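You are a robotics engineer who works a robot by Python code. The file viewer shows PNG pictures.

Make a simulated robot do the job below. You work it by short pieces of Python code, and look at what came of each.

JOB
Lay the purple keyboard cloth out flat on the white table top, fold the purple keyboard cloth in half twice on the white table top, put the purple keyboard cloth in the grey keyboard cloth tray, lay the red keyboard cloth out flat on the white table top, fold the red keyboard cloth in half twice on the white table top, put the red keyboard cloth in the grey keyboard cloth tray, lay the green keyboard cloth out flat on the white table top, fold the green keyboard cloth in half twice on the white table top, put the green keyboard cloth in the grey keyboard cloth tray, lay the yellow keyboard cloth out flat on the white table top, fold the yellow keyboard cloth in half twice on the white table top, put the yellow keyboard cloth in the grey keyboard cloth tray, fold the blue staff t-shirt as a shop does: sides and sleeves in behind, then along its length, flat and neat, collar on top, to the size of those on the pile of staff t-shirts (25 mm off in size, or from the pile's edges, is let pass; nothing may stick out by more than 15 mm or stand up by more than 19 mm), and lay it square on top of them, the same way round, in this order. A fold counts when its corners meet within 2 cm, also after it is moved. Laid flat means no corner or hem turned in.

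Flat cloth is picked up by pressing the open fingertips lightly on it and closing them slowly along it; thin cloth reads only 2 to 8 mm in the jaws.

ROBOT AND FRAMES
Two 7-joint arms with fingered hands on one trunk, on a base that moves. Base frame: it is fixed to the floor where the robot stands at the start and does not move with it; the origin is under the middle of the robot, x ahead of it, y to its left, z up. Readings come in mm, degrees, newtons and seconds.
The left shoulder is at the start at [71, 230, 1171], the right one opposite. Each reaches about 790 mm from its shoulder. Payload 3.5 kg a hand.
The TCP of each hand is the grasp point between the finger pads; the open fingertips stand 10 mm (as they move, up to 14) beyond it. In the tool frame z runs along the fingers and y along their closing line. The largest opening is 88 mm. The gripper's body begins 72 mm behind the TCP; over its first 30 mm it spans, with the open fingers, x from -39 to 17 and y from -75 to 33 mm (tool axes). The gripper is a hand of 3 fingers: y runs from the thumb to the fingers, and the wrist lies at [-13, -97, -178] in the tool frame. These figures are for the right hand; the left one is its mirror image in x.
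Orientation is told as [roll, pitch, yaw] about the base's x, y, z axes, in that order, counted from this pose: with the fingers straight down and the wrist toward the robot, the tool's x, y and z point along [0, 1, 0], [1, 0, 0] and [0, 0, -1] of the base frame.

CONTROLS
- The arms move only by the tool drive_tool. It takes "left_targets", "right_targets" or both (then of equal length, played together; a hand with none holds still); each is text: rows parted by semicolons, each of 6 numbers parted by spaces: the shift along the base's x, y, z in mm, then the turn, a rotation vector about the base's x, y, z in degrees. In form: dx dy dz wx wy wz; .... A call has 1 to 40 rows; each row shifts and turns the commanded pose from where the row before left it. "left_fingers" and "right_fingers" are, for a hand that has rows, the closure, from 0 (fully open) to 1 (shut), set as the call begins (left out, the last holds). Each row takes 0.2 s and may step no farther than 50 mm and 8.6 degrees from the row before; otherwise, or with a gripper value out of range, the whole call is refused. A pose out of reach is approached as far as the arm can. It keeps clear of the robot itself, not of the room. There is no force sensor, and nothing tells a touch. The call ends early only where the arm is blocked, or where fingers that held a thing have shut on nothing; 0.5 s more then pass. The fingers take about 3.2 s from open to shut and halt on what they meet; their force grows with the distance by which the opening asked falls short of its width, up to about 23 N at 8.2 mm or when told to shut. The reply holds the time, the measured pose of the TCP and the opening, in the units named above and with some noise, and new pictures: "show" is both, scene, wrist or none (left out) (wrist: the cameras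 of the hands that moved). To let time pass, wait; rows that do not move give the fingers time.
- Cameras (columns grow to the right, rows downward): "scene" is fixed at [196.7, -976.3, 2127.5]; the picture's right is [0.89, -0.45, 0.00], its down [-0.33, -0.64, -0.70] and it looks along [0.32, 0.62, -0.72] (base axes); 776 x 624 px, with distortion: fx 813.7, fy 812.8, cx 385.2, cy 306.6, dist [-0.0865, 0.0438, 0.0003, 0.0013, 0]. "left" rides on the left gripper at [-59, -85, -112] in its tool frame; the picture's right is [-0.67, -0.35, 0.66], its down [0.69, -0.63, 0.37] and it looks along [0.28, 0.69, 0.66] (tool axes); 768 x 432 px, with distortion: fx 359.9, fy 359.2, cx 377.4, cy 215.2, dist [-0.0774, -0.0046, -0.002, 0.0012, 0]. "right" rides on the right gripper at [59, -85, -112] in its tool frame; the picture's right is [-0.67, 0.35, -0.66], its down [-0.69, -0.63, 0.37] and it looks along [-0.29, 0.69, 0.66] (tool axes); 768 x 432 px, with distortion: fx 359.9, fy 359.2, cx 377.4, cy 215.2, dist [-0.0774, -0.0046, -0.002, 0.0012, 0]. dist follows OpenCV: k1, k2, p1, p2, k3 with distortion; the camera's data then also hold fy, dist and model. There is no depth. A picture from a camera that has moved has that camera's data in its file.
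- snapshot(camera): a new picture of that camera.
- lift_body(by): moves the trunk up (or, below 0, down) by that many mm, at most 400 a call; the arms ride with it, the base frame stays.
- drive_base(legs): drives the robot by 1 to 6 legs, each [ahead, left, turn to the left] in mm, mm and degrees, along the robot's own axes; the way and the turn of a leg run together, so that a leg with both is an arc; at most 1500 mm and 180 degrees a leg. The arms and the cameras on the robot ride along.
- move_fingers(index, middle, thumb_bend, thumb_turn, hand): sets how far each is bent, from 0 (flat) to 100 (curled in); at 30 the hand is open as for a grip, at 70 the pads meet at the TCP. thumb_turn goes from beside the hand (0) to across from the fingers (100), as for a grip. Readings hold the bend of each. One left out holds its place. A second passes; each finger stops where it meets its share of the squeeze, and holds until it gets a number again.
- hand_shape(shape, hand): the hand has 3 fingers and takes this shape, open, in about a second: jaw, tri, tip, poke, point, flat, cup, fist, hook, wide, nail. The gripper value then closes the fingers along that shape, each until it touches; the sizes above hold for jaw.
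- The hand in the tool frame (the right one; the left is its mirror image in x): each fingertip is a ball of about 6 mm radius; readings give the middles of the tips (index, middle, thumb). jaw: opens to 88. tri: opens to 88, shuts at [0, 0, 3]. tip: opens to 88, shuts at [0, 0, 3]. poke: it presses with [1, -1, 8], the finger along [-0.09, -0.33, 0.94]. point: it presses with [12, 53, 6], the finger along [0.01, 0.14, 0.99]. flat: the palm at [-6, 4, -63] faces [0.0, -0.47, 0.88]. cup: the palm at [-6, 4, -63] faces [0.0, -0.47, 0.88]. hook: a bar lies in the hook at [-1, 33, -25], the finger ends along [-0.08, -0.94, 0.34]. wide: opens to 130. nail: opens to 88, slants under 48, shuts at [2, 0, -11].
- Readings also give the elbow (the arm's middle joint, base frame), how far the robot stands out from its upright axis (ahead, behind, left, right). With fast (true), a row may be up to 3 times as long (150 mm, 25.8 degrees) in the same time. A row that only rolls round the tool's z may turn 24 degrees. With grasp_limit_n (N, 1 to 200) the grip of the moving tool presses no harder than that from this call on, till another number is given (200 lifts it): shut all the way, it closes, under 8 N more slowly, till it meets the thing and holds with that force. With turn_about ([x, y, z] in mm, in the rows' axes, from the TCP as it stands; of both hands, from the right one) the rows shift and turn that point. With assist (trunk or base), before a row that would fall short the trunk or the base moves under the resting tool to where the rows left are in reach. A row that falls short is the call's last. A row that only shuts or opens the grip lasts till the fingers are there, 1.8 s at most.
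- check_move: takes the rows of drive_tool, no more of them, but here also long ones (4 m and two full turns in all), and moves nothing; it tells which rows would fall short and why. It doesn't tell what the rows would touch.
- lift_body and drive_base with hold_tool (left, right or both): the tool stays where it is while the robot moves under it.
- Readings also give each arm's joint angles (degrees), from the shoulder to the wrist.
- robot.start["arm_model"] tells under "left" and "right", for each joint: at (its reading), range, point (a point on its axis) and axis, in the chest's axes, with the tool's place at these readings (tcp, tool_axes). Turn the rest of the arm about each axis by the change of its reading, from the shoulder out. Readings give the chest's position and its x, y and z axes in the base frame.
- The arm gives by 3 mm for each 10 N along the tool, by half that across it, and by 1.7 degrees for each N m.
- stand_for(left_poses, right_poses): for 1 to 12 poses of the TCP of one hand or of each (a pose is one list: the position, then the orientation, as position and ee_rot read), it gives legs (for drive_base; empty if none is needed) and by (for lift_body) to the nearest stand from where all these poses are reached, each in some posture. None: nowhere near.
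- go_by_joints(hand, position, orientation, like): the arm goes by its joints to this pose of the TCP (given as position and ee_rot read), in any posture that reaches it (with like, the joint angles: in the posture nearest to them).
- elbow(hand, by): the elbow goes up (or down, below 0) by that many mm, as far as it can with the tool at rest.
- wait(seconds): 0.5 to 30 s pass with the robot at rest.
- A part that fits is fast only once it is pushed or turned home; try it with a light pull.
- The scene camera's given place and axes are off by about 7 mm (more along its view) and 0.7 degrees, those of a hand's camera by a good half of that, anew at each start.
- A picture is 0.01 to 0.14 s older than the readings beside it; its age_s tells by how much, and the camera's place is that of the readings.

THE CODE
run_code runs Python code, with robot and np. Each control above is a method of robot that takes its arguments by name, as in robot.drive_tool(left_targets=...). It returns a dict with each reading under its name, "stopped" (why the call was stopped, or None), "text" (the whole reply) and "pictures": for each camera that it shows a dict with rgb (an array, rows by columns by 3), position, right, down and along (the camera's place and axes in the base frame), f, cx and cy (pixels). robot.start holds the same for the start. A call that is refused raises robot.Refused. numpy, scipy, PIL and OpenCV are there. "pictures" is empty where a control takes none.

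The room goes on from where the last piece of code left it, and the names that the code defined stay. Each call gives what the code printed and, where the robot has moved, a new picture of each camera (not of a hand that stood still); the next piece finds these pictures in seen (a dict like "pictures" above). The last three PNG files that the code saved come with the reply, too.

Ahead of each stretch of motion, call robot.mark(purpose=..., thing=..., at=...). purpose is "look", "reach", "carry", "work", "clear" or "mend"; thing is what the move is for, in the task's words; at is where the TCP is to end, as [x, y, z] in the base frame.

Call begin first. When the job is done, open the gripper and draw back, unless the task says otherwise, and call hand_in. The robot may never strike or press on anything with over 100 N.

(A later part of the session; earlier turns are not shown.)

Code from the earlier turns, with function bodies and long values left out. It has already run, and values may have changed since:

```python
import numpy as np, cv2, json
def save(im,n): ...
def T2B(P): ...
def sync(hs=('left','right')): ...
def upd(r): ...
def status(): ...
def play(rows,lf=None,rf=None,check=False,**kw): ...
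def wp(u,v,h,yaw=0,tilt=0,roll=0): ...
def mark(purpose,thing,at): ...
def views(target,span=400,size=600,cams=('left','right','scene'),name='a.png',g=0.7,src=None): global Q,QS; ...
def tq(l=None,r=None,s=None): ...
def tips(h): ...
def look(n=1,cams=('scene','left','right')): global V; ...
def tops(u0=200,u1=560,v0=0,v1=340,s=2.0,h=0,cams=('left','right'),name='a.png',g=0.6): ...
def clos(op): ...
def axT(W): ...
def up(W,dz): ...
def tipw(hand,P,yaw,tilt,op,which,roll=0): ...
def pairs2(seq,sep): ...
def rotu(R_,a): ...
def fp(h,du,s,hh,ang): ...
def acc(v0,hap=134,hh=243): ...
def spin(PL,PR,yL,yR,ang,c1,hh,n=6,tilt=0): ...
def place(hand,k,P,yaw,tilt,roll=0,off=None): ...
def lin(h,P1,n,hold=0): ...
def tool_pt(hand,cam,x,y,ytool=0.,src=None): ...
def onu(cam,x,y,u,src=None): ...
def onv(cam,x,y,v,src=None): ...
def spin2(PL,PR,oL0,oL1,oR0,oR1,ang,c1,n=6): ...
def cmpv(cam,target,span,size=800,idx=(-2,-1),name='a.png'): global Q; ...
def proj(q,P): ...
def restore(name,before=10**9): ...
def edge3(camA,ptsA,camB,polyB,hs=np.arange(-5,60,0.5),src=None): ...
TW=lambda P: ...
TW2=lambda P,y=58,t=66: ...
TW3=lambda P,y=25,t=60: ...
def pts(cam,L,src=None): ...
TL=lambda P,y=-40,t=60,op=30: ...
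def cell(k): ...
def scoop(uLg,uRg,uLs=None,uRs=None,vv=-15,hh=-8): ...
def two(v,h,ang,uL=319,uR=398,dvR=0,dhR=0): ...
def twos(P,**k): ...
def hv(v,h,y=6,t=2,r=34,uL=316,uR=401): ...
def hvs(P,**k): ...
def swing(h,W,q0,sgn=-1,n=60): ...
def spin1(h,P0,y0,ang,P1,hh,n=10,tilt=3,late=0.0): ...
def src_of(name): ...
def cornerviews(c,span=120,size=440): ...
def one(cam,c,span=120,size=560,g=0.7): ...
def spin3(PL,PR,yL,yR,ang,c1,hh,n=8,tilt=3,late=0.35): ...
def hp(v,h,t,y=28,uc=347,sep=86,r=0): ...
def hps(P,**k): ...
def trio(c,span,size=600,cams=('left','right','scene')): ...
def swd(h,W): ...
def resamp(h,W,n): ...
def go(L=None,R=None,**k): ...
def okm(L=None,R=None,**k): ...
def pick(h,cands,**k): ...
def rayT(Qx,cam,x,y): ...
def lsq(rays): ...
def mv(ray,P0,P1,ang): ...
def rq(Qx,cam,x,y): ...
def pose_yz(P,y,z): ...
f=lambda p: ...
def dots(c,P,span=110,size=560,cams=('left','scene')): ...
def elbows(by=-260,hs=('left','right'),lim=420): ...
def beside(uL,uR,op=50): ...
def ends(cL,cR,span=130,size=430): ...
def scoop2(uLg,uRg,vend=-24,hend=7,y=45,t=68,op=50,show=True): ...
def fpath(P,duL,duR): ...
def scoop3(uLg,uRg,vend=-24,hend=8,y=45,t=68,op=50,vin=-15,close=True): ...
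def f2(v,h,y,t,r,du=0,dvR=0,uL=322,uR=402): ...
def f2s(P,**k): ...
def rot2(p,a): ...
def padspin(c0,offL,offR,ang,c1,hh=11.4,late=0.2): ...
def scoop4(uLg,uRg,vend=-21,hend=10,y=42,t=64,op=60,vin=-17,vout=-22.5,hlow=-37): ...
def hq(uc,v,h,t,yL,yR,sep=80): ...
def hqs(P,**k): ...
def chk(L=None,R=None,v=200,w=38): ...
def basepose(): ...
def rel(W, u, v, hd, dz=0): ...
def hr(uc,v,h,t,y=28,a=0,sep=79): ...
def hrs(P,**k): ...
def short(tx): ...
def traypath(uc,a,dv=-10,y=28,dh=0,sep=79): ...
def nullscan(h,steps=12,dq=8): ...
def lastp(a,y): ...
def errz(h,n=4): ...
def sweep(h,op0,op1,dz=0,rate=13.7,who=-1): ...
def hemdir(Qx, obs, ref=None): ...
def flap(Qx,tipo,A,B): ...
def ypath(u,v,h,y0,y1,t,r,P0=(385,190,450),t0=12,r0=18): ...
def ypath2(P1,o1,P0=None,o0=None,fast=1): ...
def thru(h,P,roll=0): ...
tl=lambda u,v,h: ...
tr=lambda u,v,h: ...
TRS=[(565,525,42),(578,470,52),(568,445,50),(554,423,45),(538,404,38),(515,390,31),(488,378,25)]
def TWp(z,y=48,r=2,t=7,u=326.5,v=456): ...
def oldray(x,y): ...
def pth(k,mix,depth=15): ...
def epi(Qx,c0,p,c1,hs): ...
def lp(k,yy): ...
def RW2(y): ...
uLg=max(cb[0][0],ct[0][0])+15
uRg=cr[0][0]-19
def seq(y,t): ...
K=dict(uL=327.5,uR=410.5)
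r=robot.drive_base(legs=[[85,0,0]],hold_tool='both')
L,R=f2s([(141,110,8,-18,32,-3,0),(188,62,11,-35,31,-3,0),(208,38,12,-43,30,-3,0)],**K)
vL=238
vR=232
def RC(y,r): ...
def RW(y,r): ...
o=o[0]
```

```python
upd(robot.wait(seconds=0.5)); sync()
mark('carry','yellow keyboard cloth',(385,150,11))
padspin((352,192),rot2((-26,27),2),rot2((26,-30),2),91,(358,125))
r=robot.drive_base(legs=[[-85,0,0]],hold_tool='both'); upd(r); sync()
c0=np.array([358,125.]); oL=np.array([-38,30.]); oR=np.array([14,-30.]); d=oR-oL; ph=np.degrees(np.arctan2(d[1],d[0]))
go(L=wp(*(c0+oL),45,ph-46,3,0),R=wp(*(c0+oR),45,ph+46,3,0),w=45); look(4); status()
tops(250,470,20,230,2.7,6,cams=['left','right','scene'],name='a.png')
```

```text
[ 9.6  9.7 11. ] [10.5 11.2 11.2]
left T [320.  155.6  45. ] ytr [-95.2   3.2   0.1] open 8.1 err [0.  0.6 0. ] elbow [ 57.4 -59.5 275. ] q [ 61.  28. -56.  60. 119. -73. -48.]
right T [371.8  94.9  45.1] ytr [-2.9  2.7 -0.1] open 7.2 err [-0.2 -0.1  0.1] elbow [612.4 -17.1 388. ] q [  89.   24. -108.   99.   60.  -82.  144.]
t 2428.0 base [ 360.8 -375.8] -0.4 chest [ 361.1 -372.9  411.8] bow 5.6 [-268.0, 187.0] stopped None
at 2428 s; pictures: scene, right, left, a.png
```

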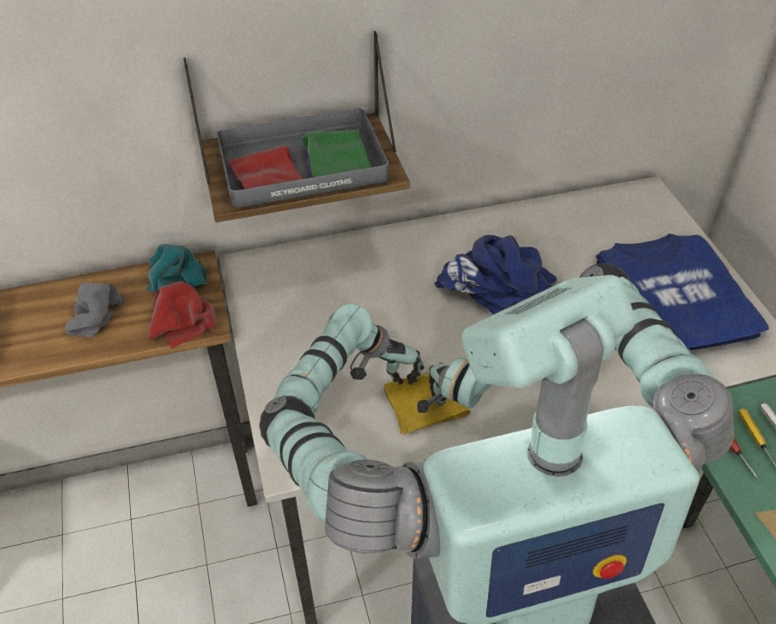

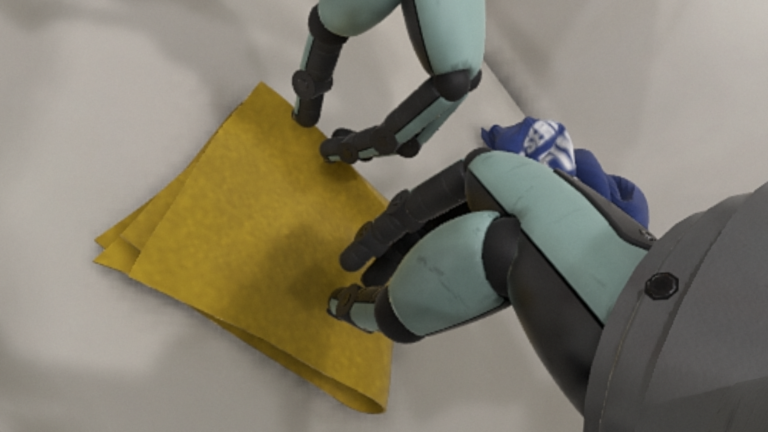

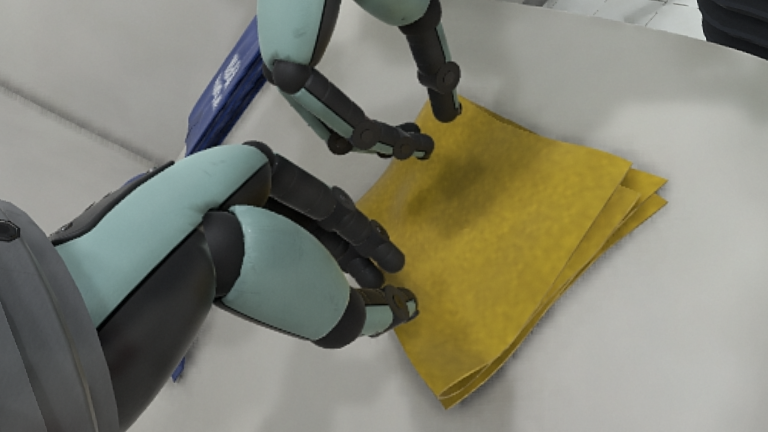

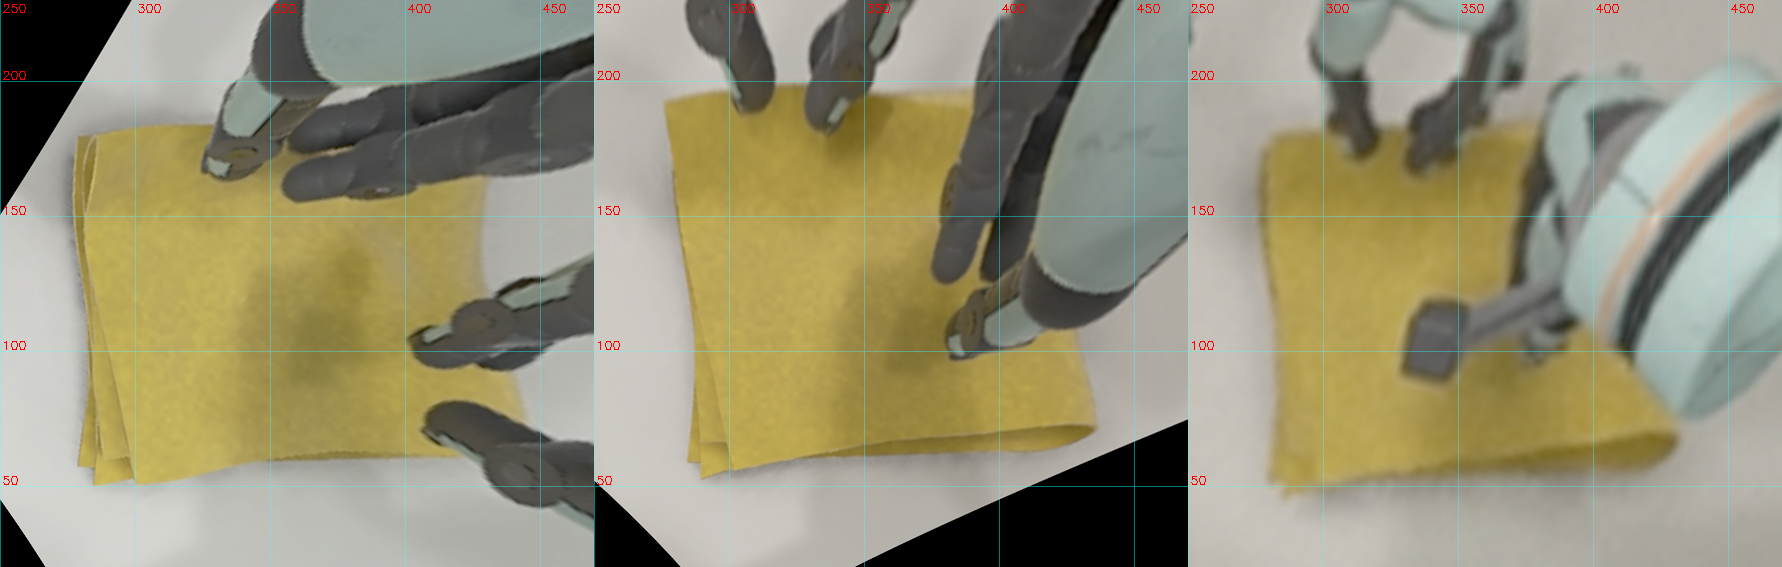

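```python
sync(); c0=np.array([355,122.]); PL=c0+[-27,31]; PR=c0+[16,-31]; d=PR-PL; ph=np.degrees(np.arctan2(d[1],d[0])); m=(PL+PR)/2-c0
L,R=spin3(PL,PR,ph-44,ph+46,87,c0+[0,-20]+rot2(m,87),11.4,late=0.0)
sh=T2B([10,-74,0])-T2B([0,0,0]); L2=(L[-1][0]+sh,L[-1][1]); R2=(R[-1][0]+sh,R[-1][1])
def off(W,du,dv,dh): return (W[0]+T2B([du,dv,dh])-T2B([0,0,0]),W[1])
mark('carry','yellow keyboard cloth',R2)
if go(L=L+[L2],R=R+[R2],check=True):
    go(L=[off(L[0],9,0,18),off(L[0],9,0,6),off(L[0],3,0,2),L[0]],R=[off(R[0],9,0,18),off(R[0],9,0,6),off(R[0],3,0,2),R[0]],v=40,hold=1); print(tips('left')[:,2],tips('right')[:,2])
    go(L=L[1:],R=R[1:],v=100,w=32); go(L=L2,R=R2,v=90); print(tips('left'),tips('right'))
    go(L=[up(L2,9),up(L2,38)],R=[up(R2,9),up(R2,38)],v=70); elbows(by=-150,lim=235)
    look(3); tops(250,490,-70,150,2.7,5,cams=['left','right'],name='b.png'); status()
```

```text
16 rows: every row is in reach
[ 8.8 10.9 10.7] [10.6 11.6 11.3]
[[339.8   7.1   9.8]
 [325.8  11.6   9.6]
 [331.2  -4.   10.4]] [[385.2  40.4  10.7]
 [389.5  54.1  11.7]
 [406.4  41.4  10.3]]
[(np.float64(140.0), array([  24.,   21.,  -51.,  120.,   30., -106.,   84.])), (np.float64(297.0), array([ 58.,  46., -74., 103.,  84., -44.,  -0.]))]
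left T [333.1   2.2  49.2] ytr [-12.4   2.9  -0.3] open 8.6 err [0. 0. 0.] elbow [  46.8 -213.9  140. ] q [  24.   21.  -51.  120.   30. -106.   84.]
right T [397.5  43.   50.3] ytr [77.3  3.1  0.2] open 8.6 err [0. 0. 0.] elbow [754.5 -90.6 297. ] q [ 58.  46. -74. 103.  84. -44.  -0.]
t 2439.2 base [ 360.8 -375.8] -0.4 chest [ 361.9 -374.1  411.7] bow 5.5 [-268.0, 187.0] stopped None
at 2439 s; pictures: scene, right, left, b.png
```

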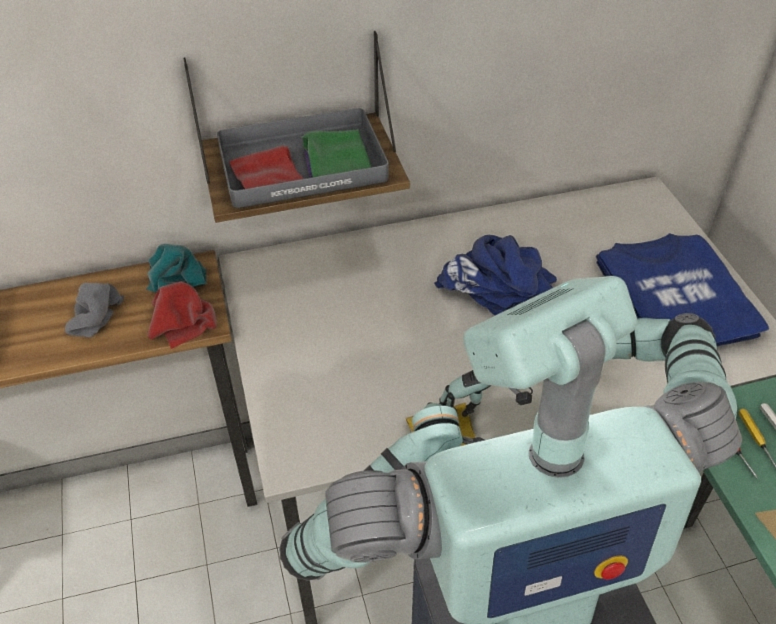

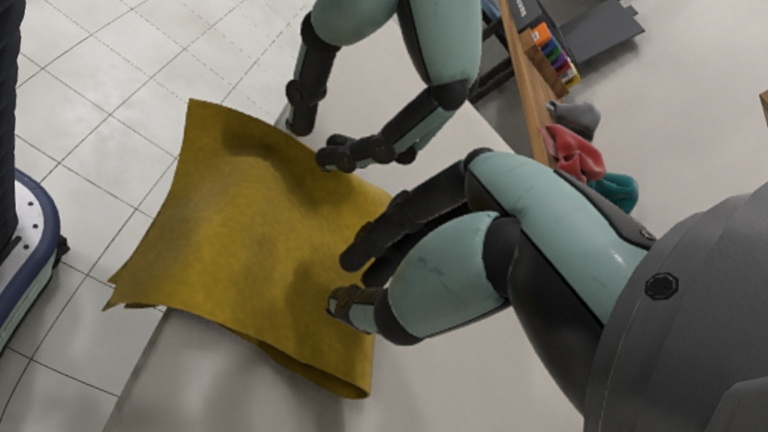

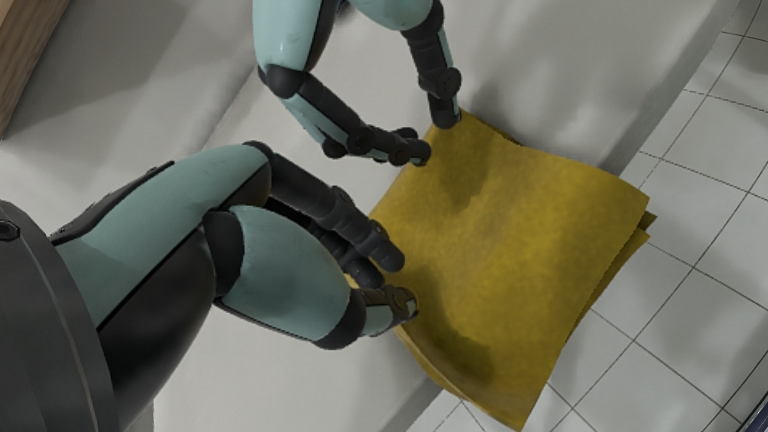

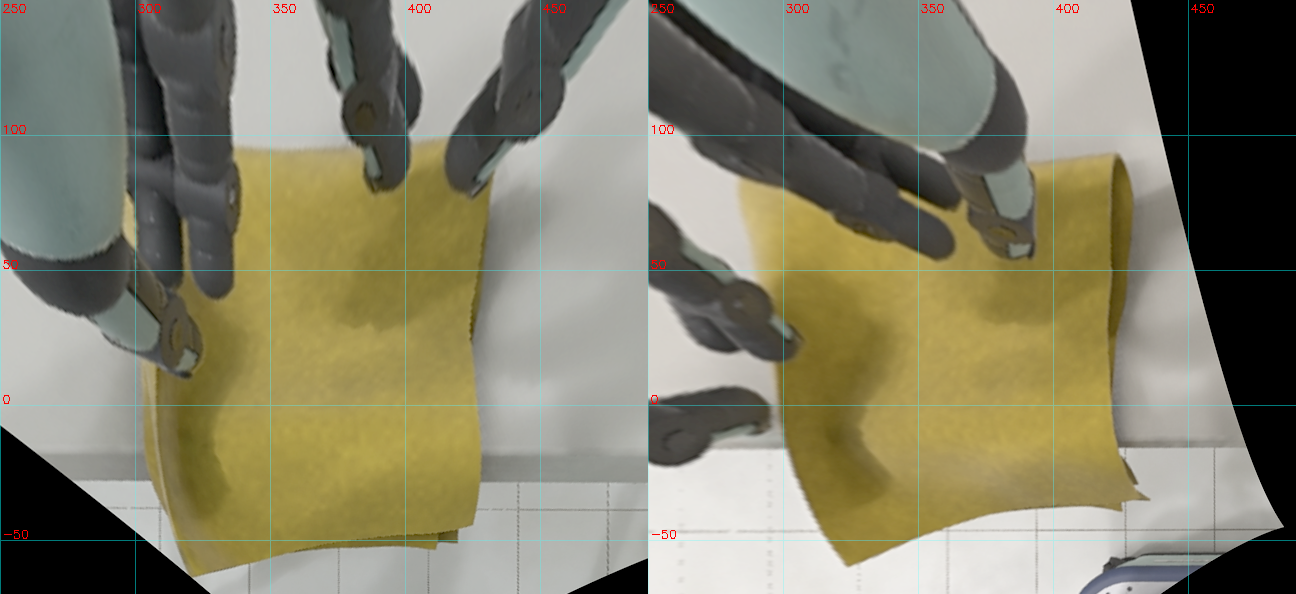

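```python
sync(); mark('reach','yellow keyboard cloth',(474,-24,8))
Lp=[wp(298,0,58,-22,22,0),wp(268,-12,48,-33,42,0),wp(256,-24,34,-39,56,0),wp(254,-24,6,-40,60,0)]
Rp=[wp(432,22,62,60,22,0),wp(464,0,54,46,42,0),wp(474,-22,36,41,57,0),wp(474,-24,6,40,60,0)]
assert okm(L=Lp,R=Rp)
go(L=Lp,R=Rp,lf=clos(60),rf=clos(60),v=150,w=42)
look(3); status(); views((365,-35,-12),200,850,cams=('left','right'),name='a.png')
```

```text
left T [253.7 -23.7   5.2] ytr [-39.4  60.   -0.3] open 59.4 err [-0.3  0.3 -0.8] elbow [ -75.9 -301.9  183. ] q [   8.   46.  -63.   98. -113.  -50.  168.]
right T [473.1 -24.5   5.5] ytr [39.8 60.1  0.1] open 58.3 err [-0.9 -0.5 -0.5] elbow [ 762.2 -372.   155. ] q [ -6.  36. -41.  97.   9.  37.  -8.]
t 2441.7 base [ 360.8 -375.8] -0.4 chest [ 361.4 -376.   412. ] bow 5.4 [-268.0, 187.0] stopped None
at 2442 s; pictures: scene, right, left, a.png
```

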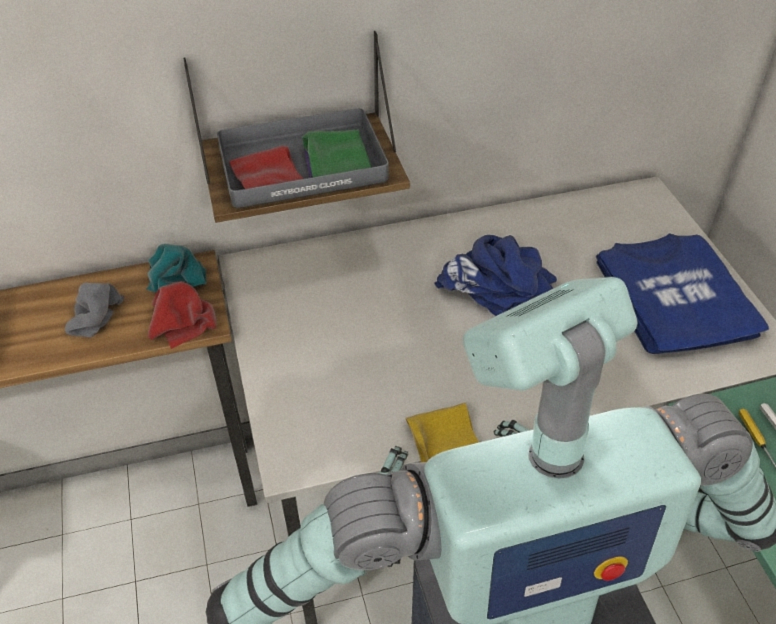

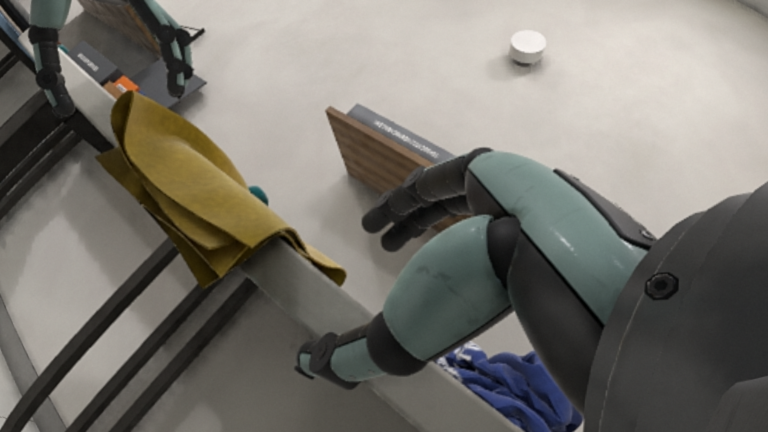

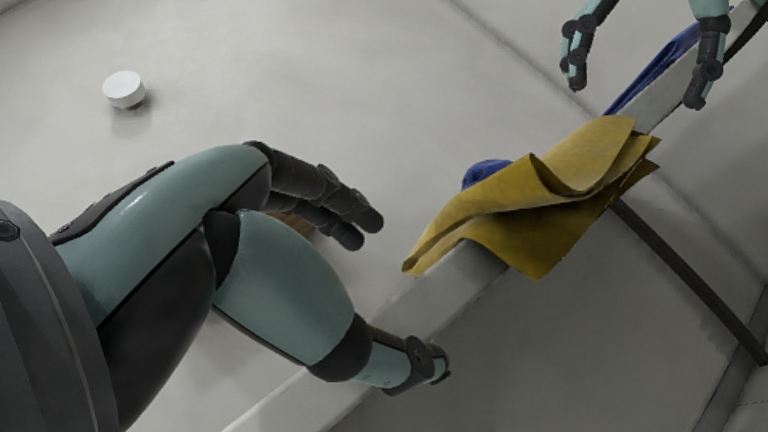

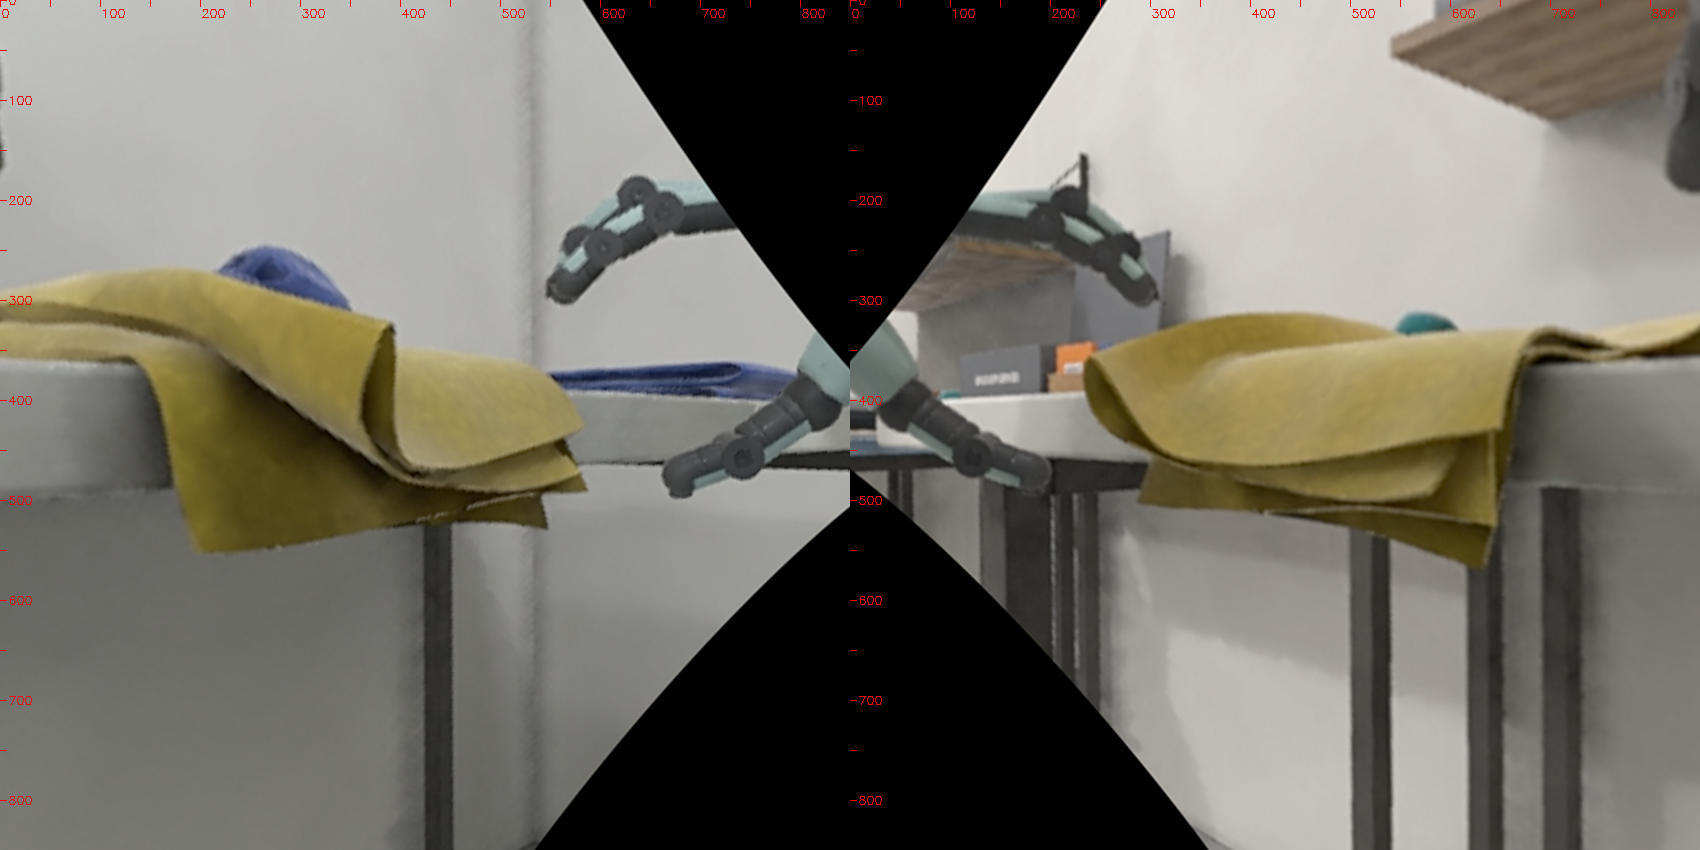

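```python
P={}
for n,l,r in [('lowcrease',(198,552),(288,503)),('topcrease',(390,325),(238,362)),('L1',(548,528),(637,567)),('L2',(587,490),(645,526)),('L3',(572,458),(580,498)),('L4',(583,428),(648,430))]:
    P[n]=tq(l=l,r=r); print(n,P[n])
uLg=max(P['lowcrease'][0][0],P['topcrease'][0][0])+19; uRg=uLg+77; print(uLg,uRg)
op=76; y,t=42,64
tl=lambda u,v,h: tipw('left',(u,v,h),-y,t,op,'thumb'); tr=lambda u,v,h: tipw('right',(u,v,h),y,t,op,'thumb')
hl=min(P['lowcrease'][0][2],P['L1'][0][2])-11; print(hl)
sync()
LA=[tl(262,-26,hl+6),tl(uLg-26,-15,hl),tl(uLg+1,-13,hl)]; RA=[tr(470,-26,hl+6),tr(uRg+26,-15,hl),tr(uRg-1,-13,hl)]
LB=[tl(uLg+1,-15,hl+10),tl(uLg+1,-21,-35),tl(uLg,-27,-24),tl(uLg,-30,-12)]; RB=[tr(uRg-1,-15,hl+10),tr(uRg-1,-21,-35),tr(uRg,-27,-24),tr(uRg,-30,-12)]
uc=(uLg+uRg)/2
L0,R0_=hrs([(uc,-26,10,64,42,0),(uc,-14,38,58,39,0),(uc-8,22,100,46,36,2),(uc-25,70,180,40,33,5),(uc-50,115,300,38,31,8),(uc-75,150,430,38,30,9),(270,165,525,40,30,8)],sep=77)
L1,R1=hrs([(170,430,530,41,30,7)]+[(139,v,h,tt,28,4) for v,h,tt in TRS],sep=77)
ok,n,tx=chk(LA[1:]+LB[1:]+L0+[rel(w,328,-190,6) for w in L1],RA[1:]+RB[1:]+R0_+[rel(w,328,-190,6) for w in R1],v=250,w=42); print(ok,n,short(tx))
if ok and 325<uLg<345:
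    mark('reach','yellow keyboard cloth',(uRg,-27,10))
    go(L=LA,R=RA,v=70,lf=clos(op),rf=clos(op)); c=(uc,-30,-10); look(1); i0=np.hstack([one('left',c,170,800)[180:620],one('right',c,170,800)[180:620]])
    go(L=LB,R=RB,v=35); look(1); i1=np.hstack([one('left',c,170,800)[140:580],one('right',c,170,800)[140:580]])
    save(np.vstack([i0,i1]),'b.png'); status(); tops(250,490,-70,150,2.7,6,cams=['scene'],name='c.png')
```

```text
lowcrease (array([303.5, -33.7, -35.3]), [0.3, 0.3])
topcrease (array([325. , -62. ,   4.8]), [1.2, 1.2])
L1 (array([421.5, -31.4, -39.9]), [1.3, 1.3])
L2 (array([429.1, -39.7, -29.9]), [0.5, 0.5])
L3 (array([417.1, -42.6, -23. ]), [2.1, 2.1])
L4 (array([429. , -38.6, -12.6]), [0.2, 0.2])
343.9783746164562 420.9783746164562
-50.94340506551998
False 32 ['right hand would fall short: row 25, 26 (row 25: the arm is stretched; short by 3.0 mm and 0.0 degrees; another posture of the arm reaches the last pose; with assist the robot looks for a place from which the rows are in reach)']
at 2442 s; pictures: scene
```

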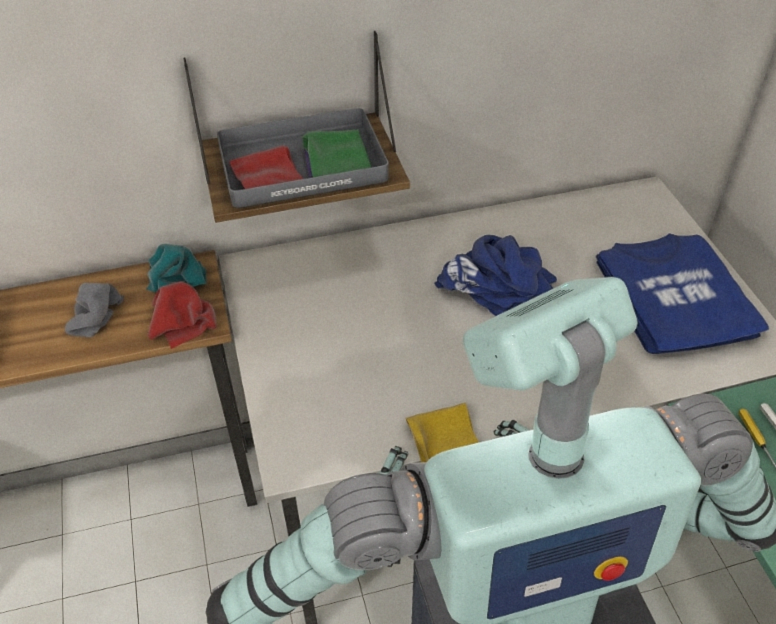

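```python
uLg,uRg=328.5,405.5; uc=367; hl=-50
LA=[tl(262,-26,hl+6),tl(uLg-30,-16,hl),tl(uLg+1,-15,hl)]; RA=[tr(470,-26,hl+6),tr(uRg+30,-16,hl),tr(uRg-1,-15,hl)]
LB=[tl(uLg+1,-17,hl+9),tl(uLg+1,-23,-34),tl(uLg,-28,-24),tl(uLg,-30,-12)]; RB=[tr(uRg-1,-17,hl+9),tr(uRg-1,-23,-34),tr(uRg,-28,-24),tr(uRg,-30,-12)]
L0,R0_=hrs([(uc,-26,10,64,42,0),(uc,-14,38,58,39,0),(uc-8,22,100,46,36,2),(uc-25,70,180,40,33,5),(uc-50,115,300,38,31,8),(uc-75,150,430,38,30,9),(270,165,525,40,30,8)],sep=77)
L1,R1=hrs([(170,430,530,41,30,7)]+[(139,v,h,tt,28,3) for v,h,tt in TRS],sep=77)
good=None
for B in ((322,-186,6),(315,-185,6),(305,-184,6),(295,-182,4),(285,-180,2)):
    ok,n,tx=chk(LA[1:]+LB[1:]+L0+[rel(w,*B) for w in L1],RA[1:]+RB[1:]+R0_+[rel(w,*B) for w in R1],v=250,w=42); print(B,ok,n,[s[:110] for s in short(tx)])
    if ok and good is None: good=B
if good:
    mark('reach','yellow keyboard cloth',(uRg,-27,10))
    go(L=LA,R=RA,v=70,lf=clos(op),rf=clos(op)); c=(uc,-30,-10); look(1); i0=np.hstack([one('left',c,170,800)[180:620],one('right',c,170,800)[180:620]])
    go(L=LB,R=RB,v=35); look(1); i1=np.hstack([one('left',c,170,800)[140:580],one('right',c,170,800)[140:580]])
    save(np.vstack([i0,i1]),'b.png'); status(); tops(250,490,-70,150,2.7,6,cams=['scene'],name='c.png')
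```

```text
(322, -186, 6) False 31 ['right hand would fall short: row 25 (row 25: the arm is stretched; short by 6.0 mm and 1.0 degrees; another po']
(315, -185, 6) True 31 []
(305, -184, 6) True 31 []
(295, -182, 4) True 31 []
(285, -180, 2) True 31 []
left T [340.8 -16.2  29.1] ytr [-42.   63.7   0.1] open 75.6 err [0.1 0.2 0.5] elbow [ -33.6 -264.5  159.1] q [  16.   37.  -70.   98. -104.  -49.  156.]
right T [393.2 -16.3  28.2] ytr [42.3 63.9 -0.3] open 74.2 err [-0.   0.1 -0.4] elbow [ 715.4 -358.3  129. ] q [ -2.  26. -43.  97.   7.  32. -10.]
t 2445.7 base [ 360.8 -375.8] -0.4 chest [ 361.5 -375.7  411.8] bow 5.4 [-268.0, 187.0] stopped None
at 2446 s; pictures: scene, right, left, b.png, c.png
```

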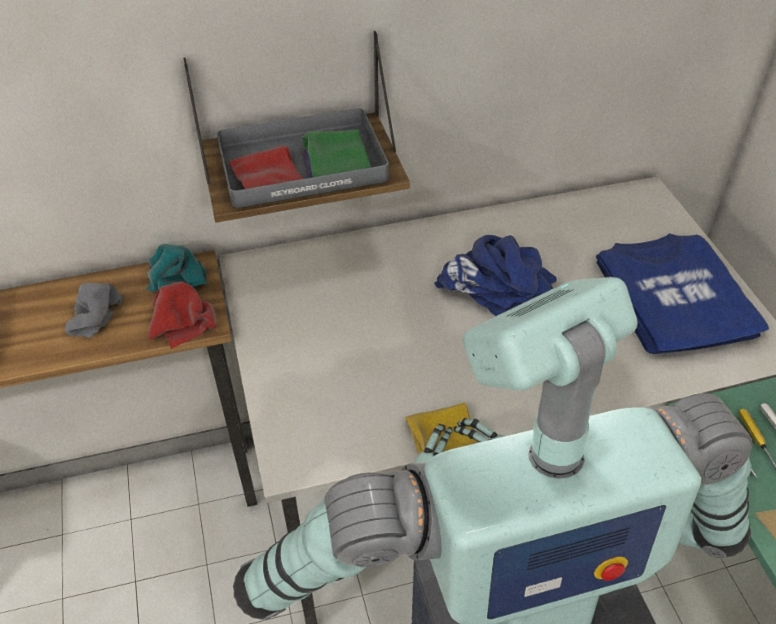

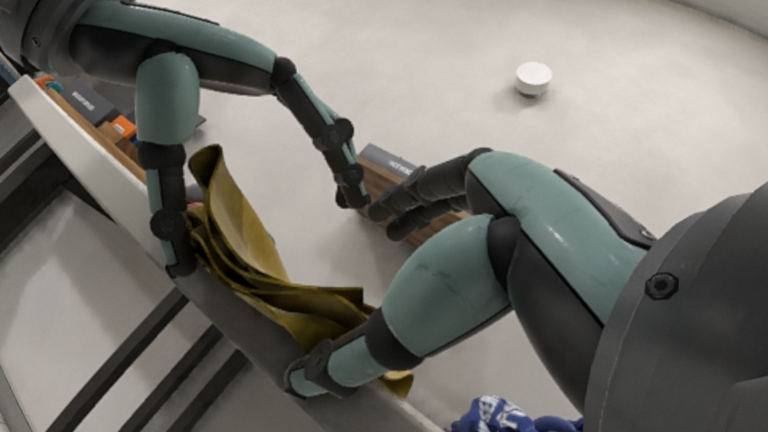

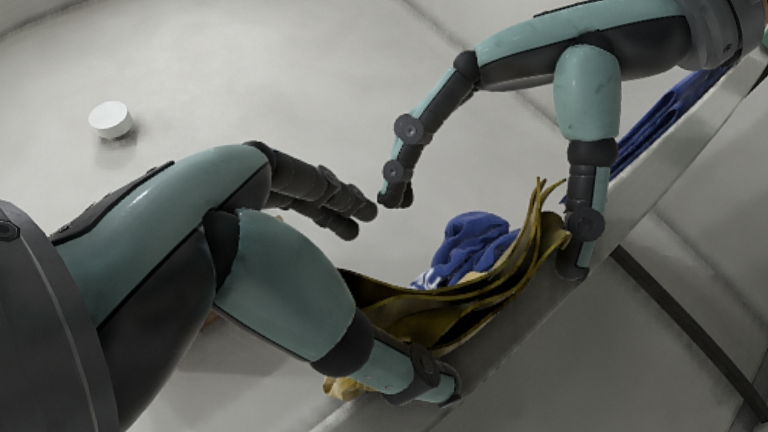

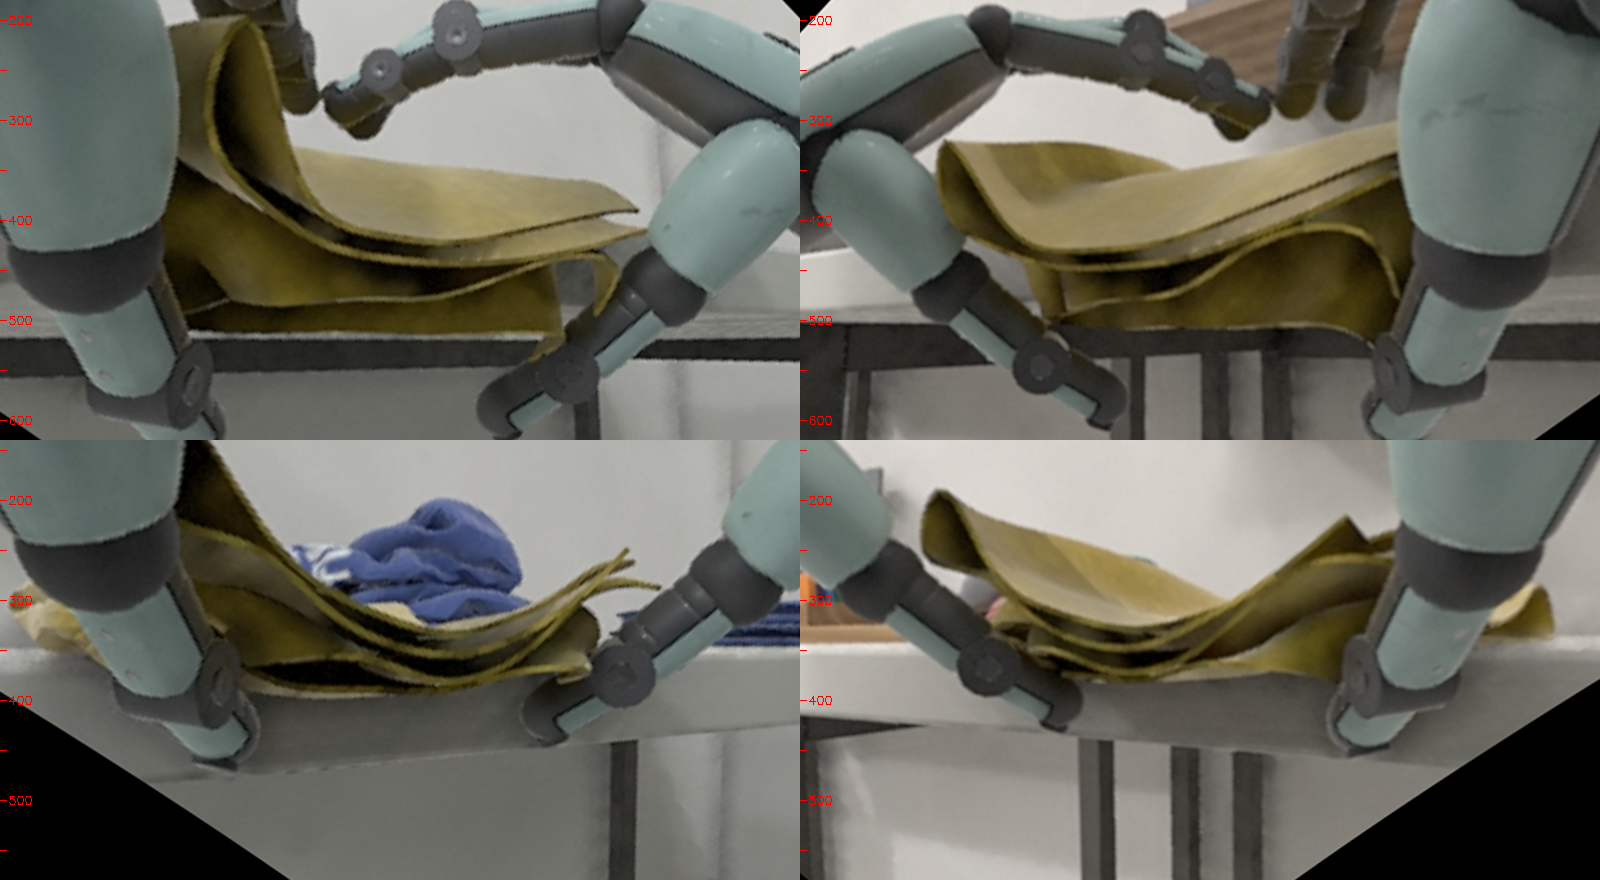

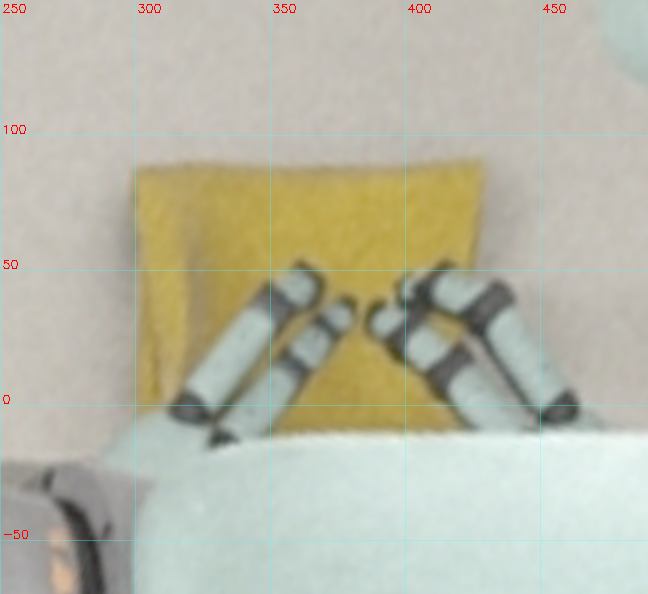

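```python
sync(); mark('mend','yellow keyboard cloth',(412,-24,15))
op=50; y,t=42,70
L=[tl(325,-32,-12),tl(319,-34,-10)]; R=[tr(409,-33,-12),tr(415,-36,-10)]
go(L=L,R=R,v=14,w=8,lf=clos(op),rf=clos(op),hold=2); look(3); status(); print(tips('left'),tips('right'))
c=(uc,-38,0); i0=np.hstack([one('left',c,170,880)[200:640],one('right',c,170,880)[200:640]])
i1=np.hstack([one('left',(415,-42,0),70,880)[200:680],one('right',(315,-42,0),70,880)[200:680]])
save(np.vstack([i0,i1]),'b.png')
```

```text
left T [325.  -27.1  20.1] ytr [-42.5  70.    0.7] open 51.4 err [-0.3 -0.1  0. ] elbow [ -31.8 -268.2  156. ] q [  15.   36.  -72.   91. -109.  -62.  168.]
right T [409.  -28.8  20.3] ytr [42.3 70.4 -0.3] open 50.0 err [0.4 0.2 0.2] elbow [ 717.5 -358.8  130. ] q [ -3.  26. -45.  90.   2.  48. -13.]
t 2448.3 base [ 360.8 -375.8] -0.4 chest [ 361.5 -375.8  411.9] bow 5.4 [-268.0, 187.0] stopped None
[[338.4 -20.   47.6]
 [326.5 -11.3  48.8]
 [318.9 -32.5 -11. ]] [[397.2 -22.2  48.4]
 [406.1 -12.8  48.9]
 [413.8 -34.6 -10.5]]
at 2448 s; pictures: scene, right, left, b.png
```

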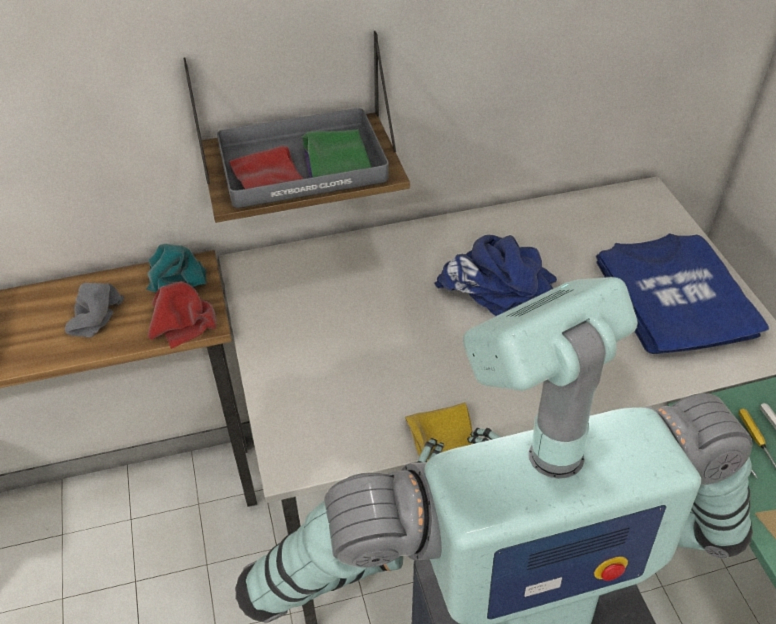

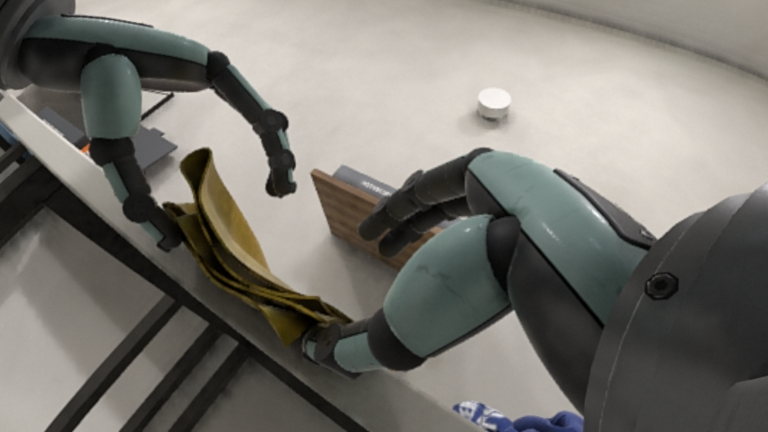

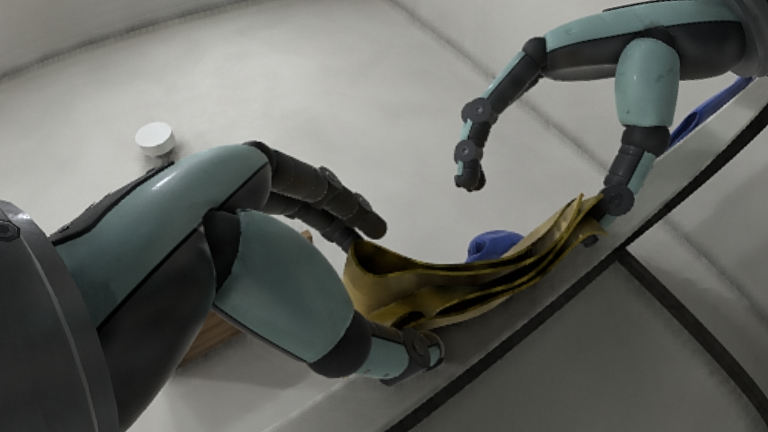

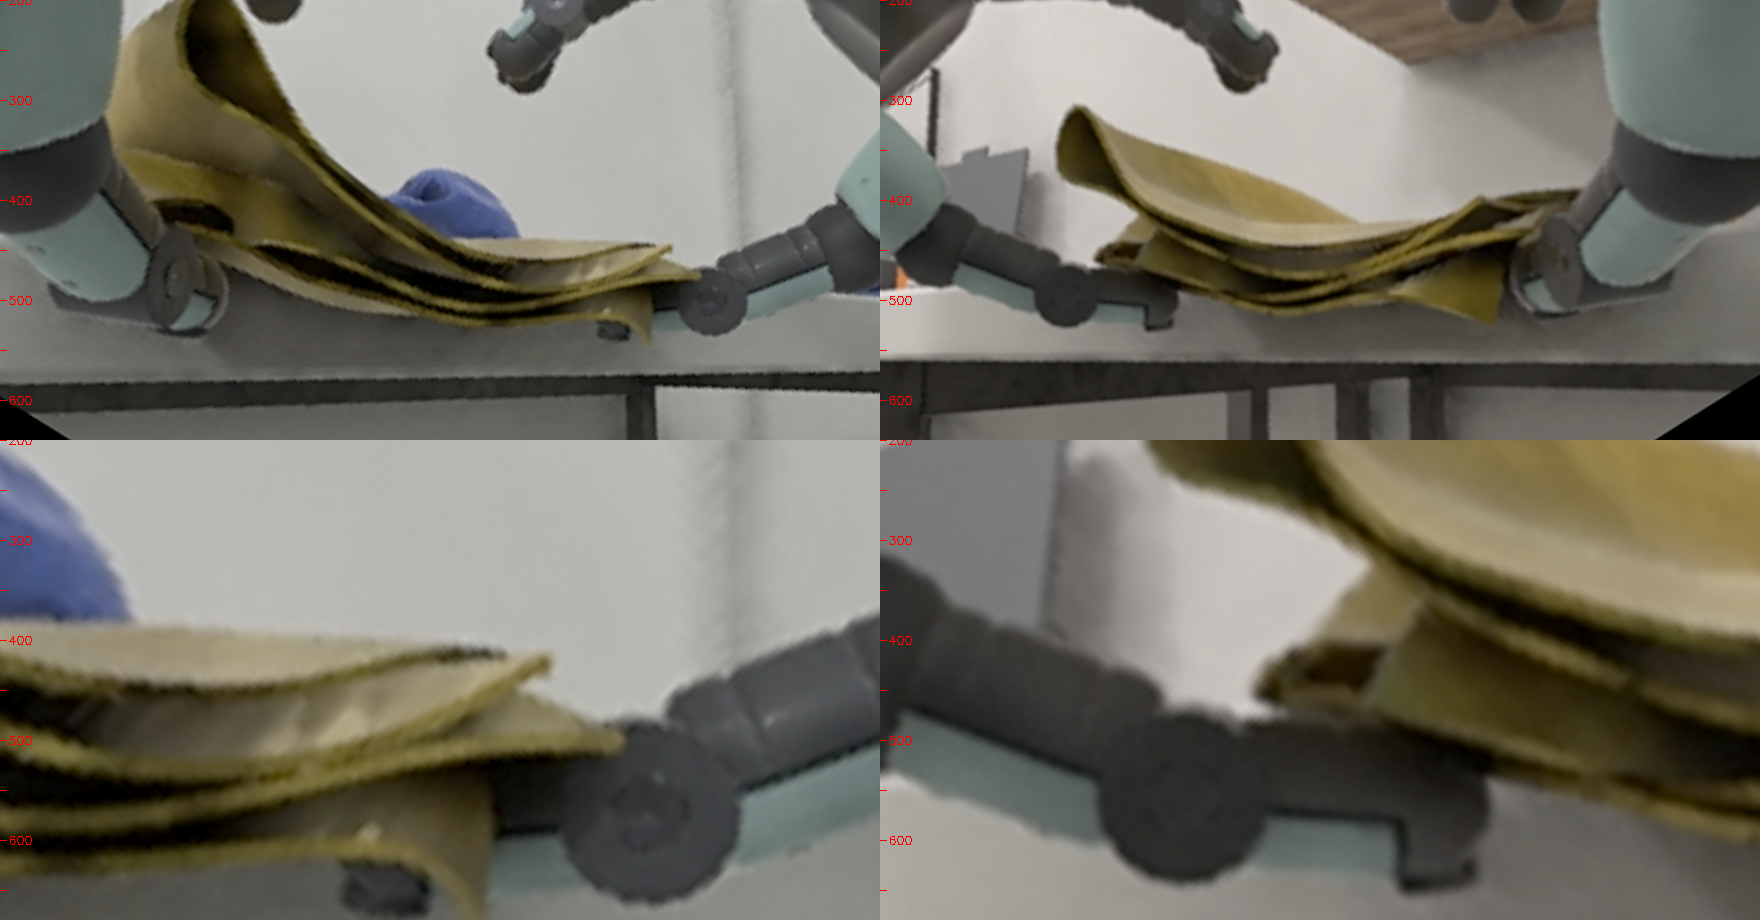

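```python
sync()
play({'left':lin('left',(325,-27,10),8,3)},1.0)
op=58; y,t=42,72
go(R=[tr(424,-34,-16),tr(432,-28,-36)],rf=clos(op),v=30,hold=2); look(3); status(); print(tips('right'))
c=(385,-38,-8); views(c,150,880,cams=('left','right'),name='a.png',g=0.6)
```

```text
left T [324.8 -27.4  10.5] ytr [-42.6  70.1   0.8] open 0.0 err [-0.2 -0.4  0.5] elbow [ -26.  -266.9  153. ] q [  15.   35.  -72.   88. -110.  -64.  170.]
right T [425.6 -21.4  -1.5] ytr [42.  71.5  0. ] open 58.2 err [ 0.  -0.6  0.3] elbow [ 715.7 -344.9  129. ] q [ -0.  26. -45.  82.  -0.  56. -13.]
t 2453.0 base [ 360.8 -375.8] -0.4 chest [ 361.6 -376.2  411.9] bow 5.4 [-268.0, 187.0] stopped None
[[412.6 -13.7  30.5]
 [423.7  -5.3  31.2]
 [431.7 -27.6 -35.6]]
at 2453 s; pictures: scene, right, left, a.png
```

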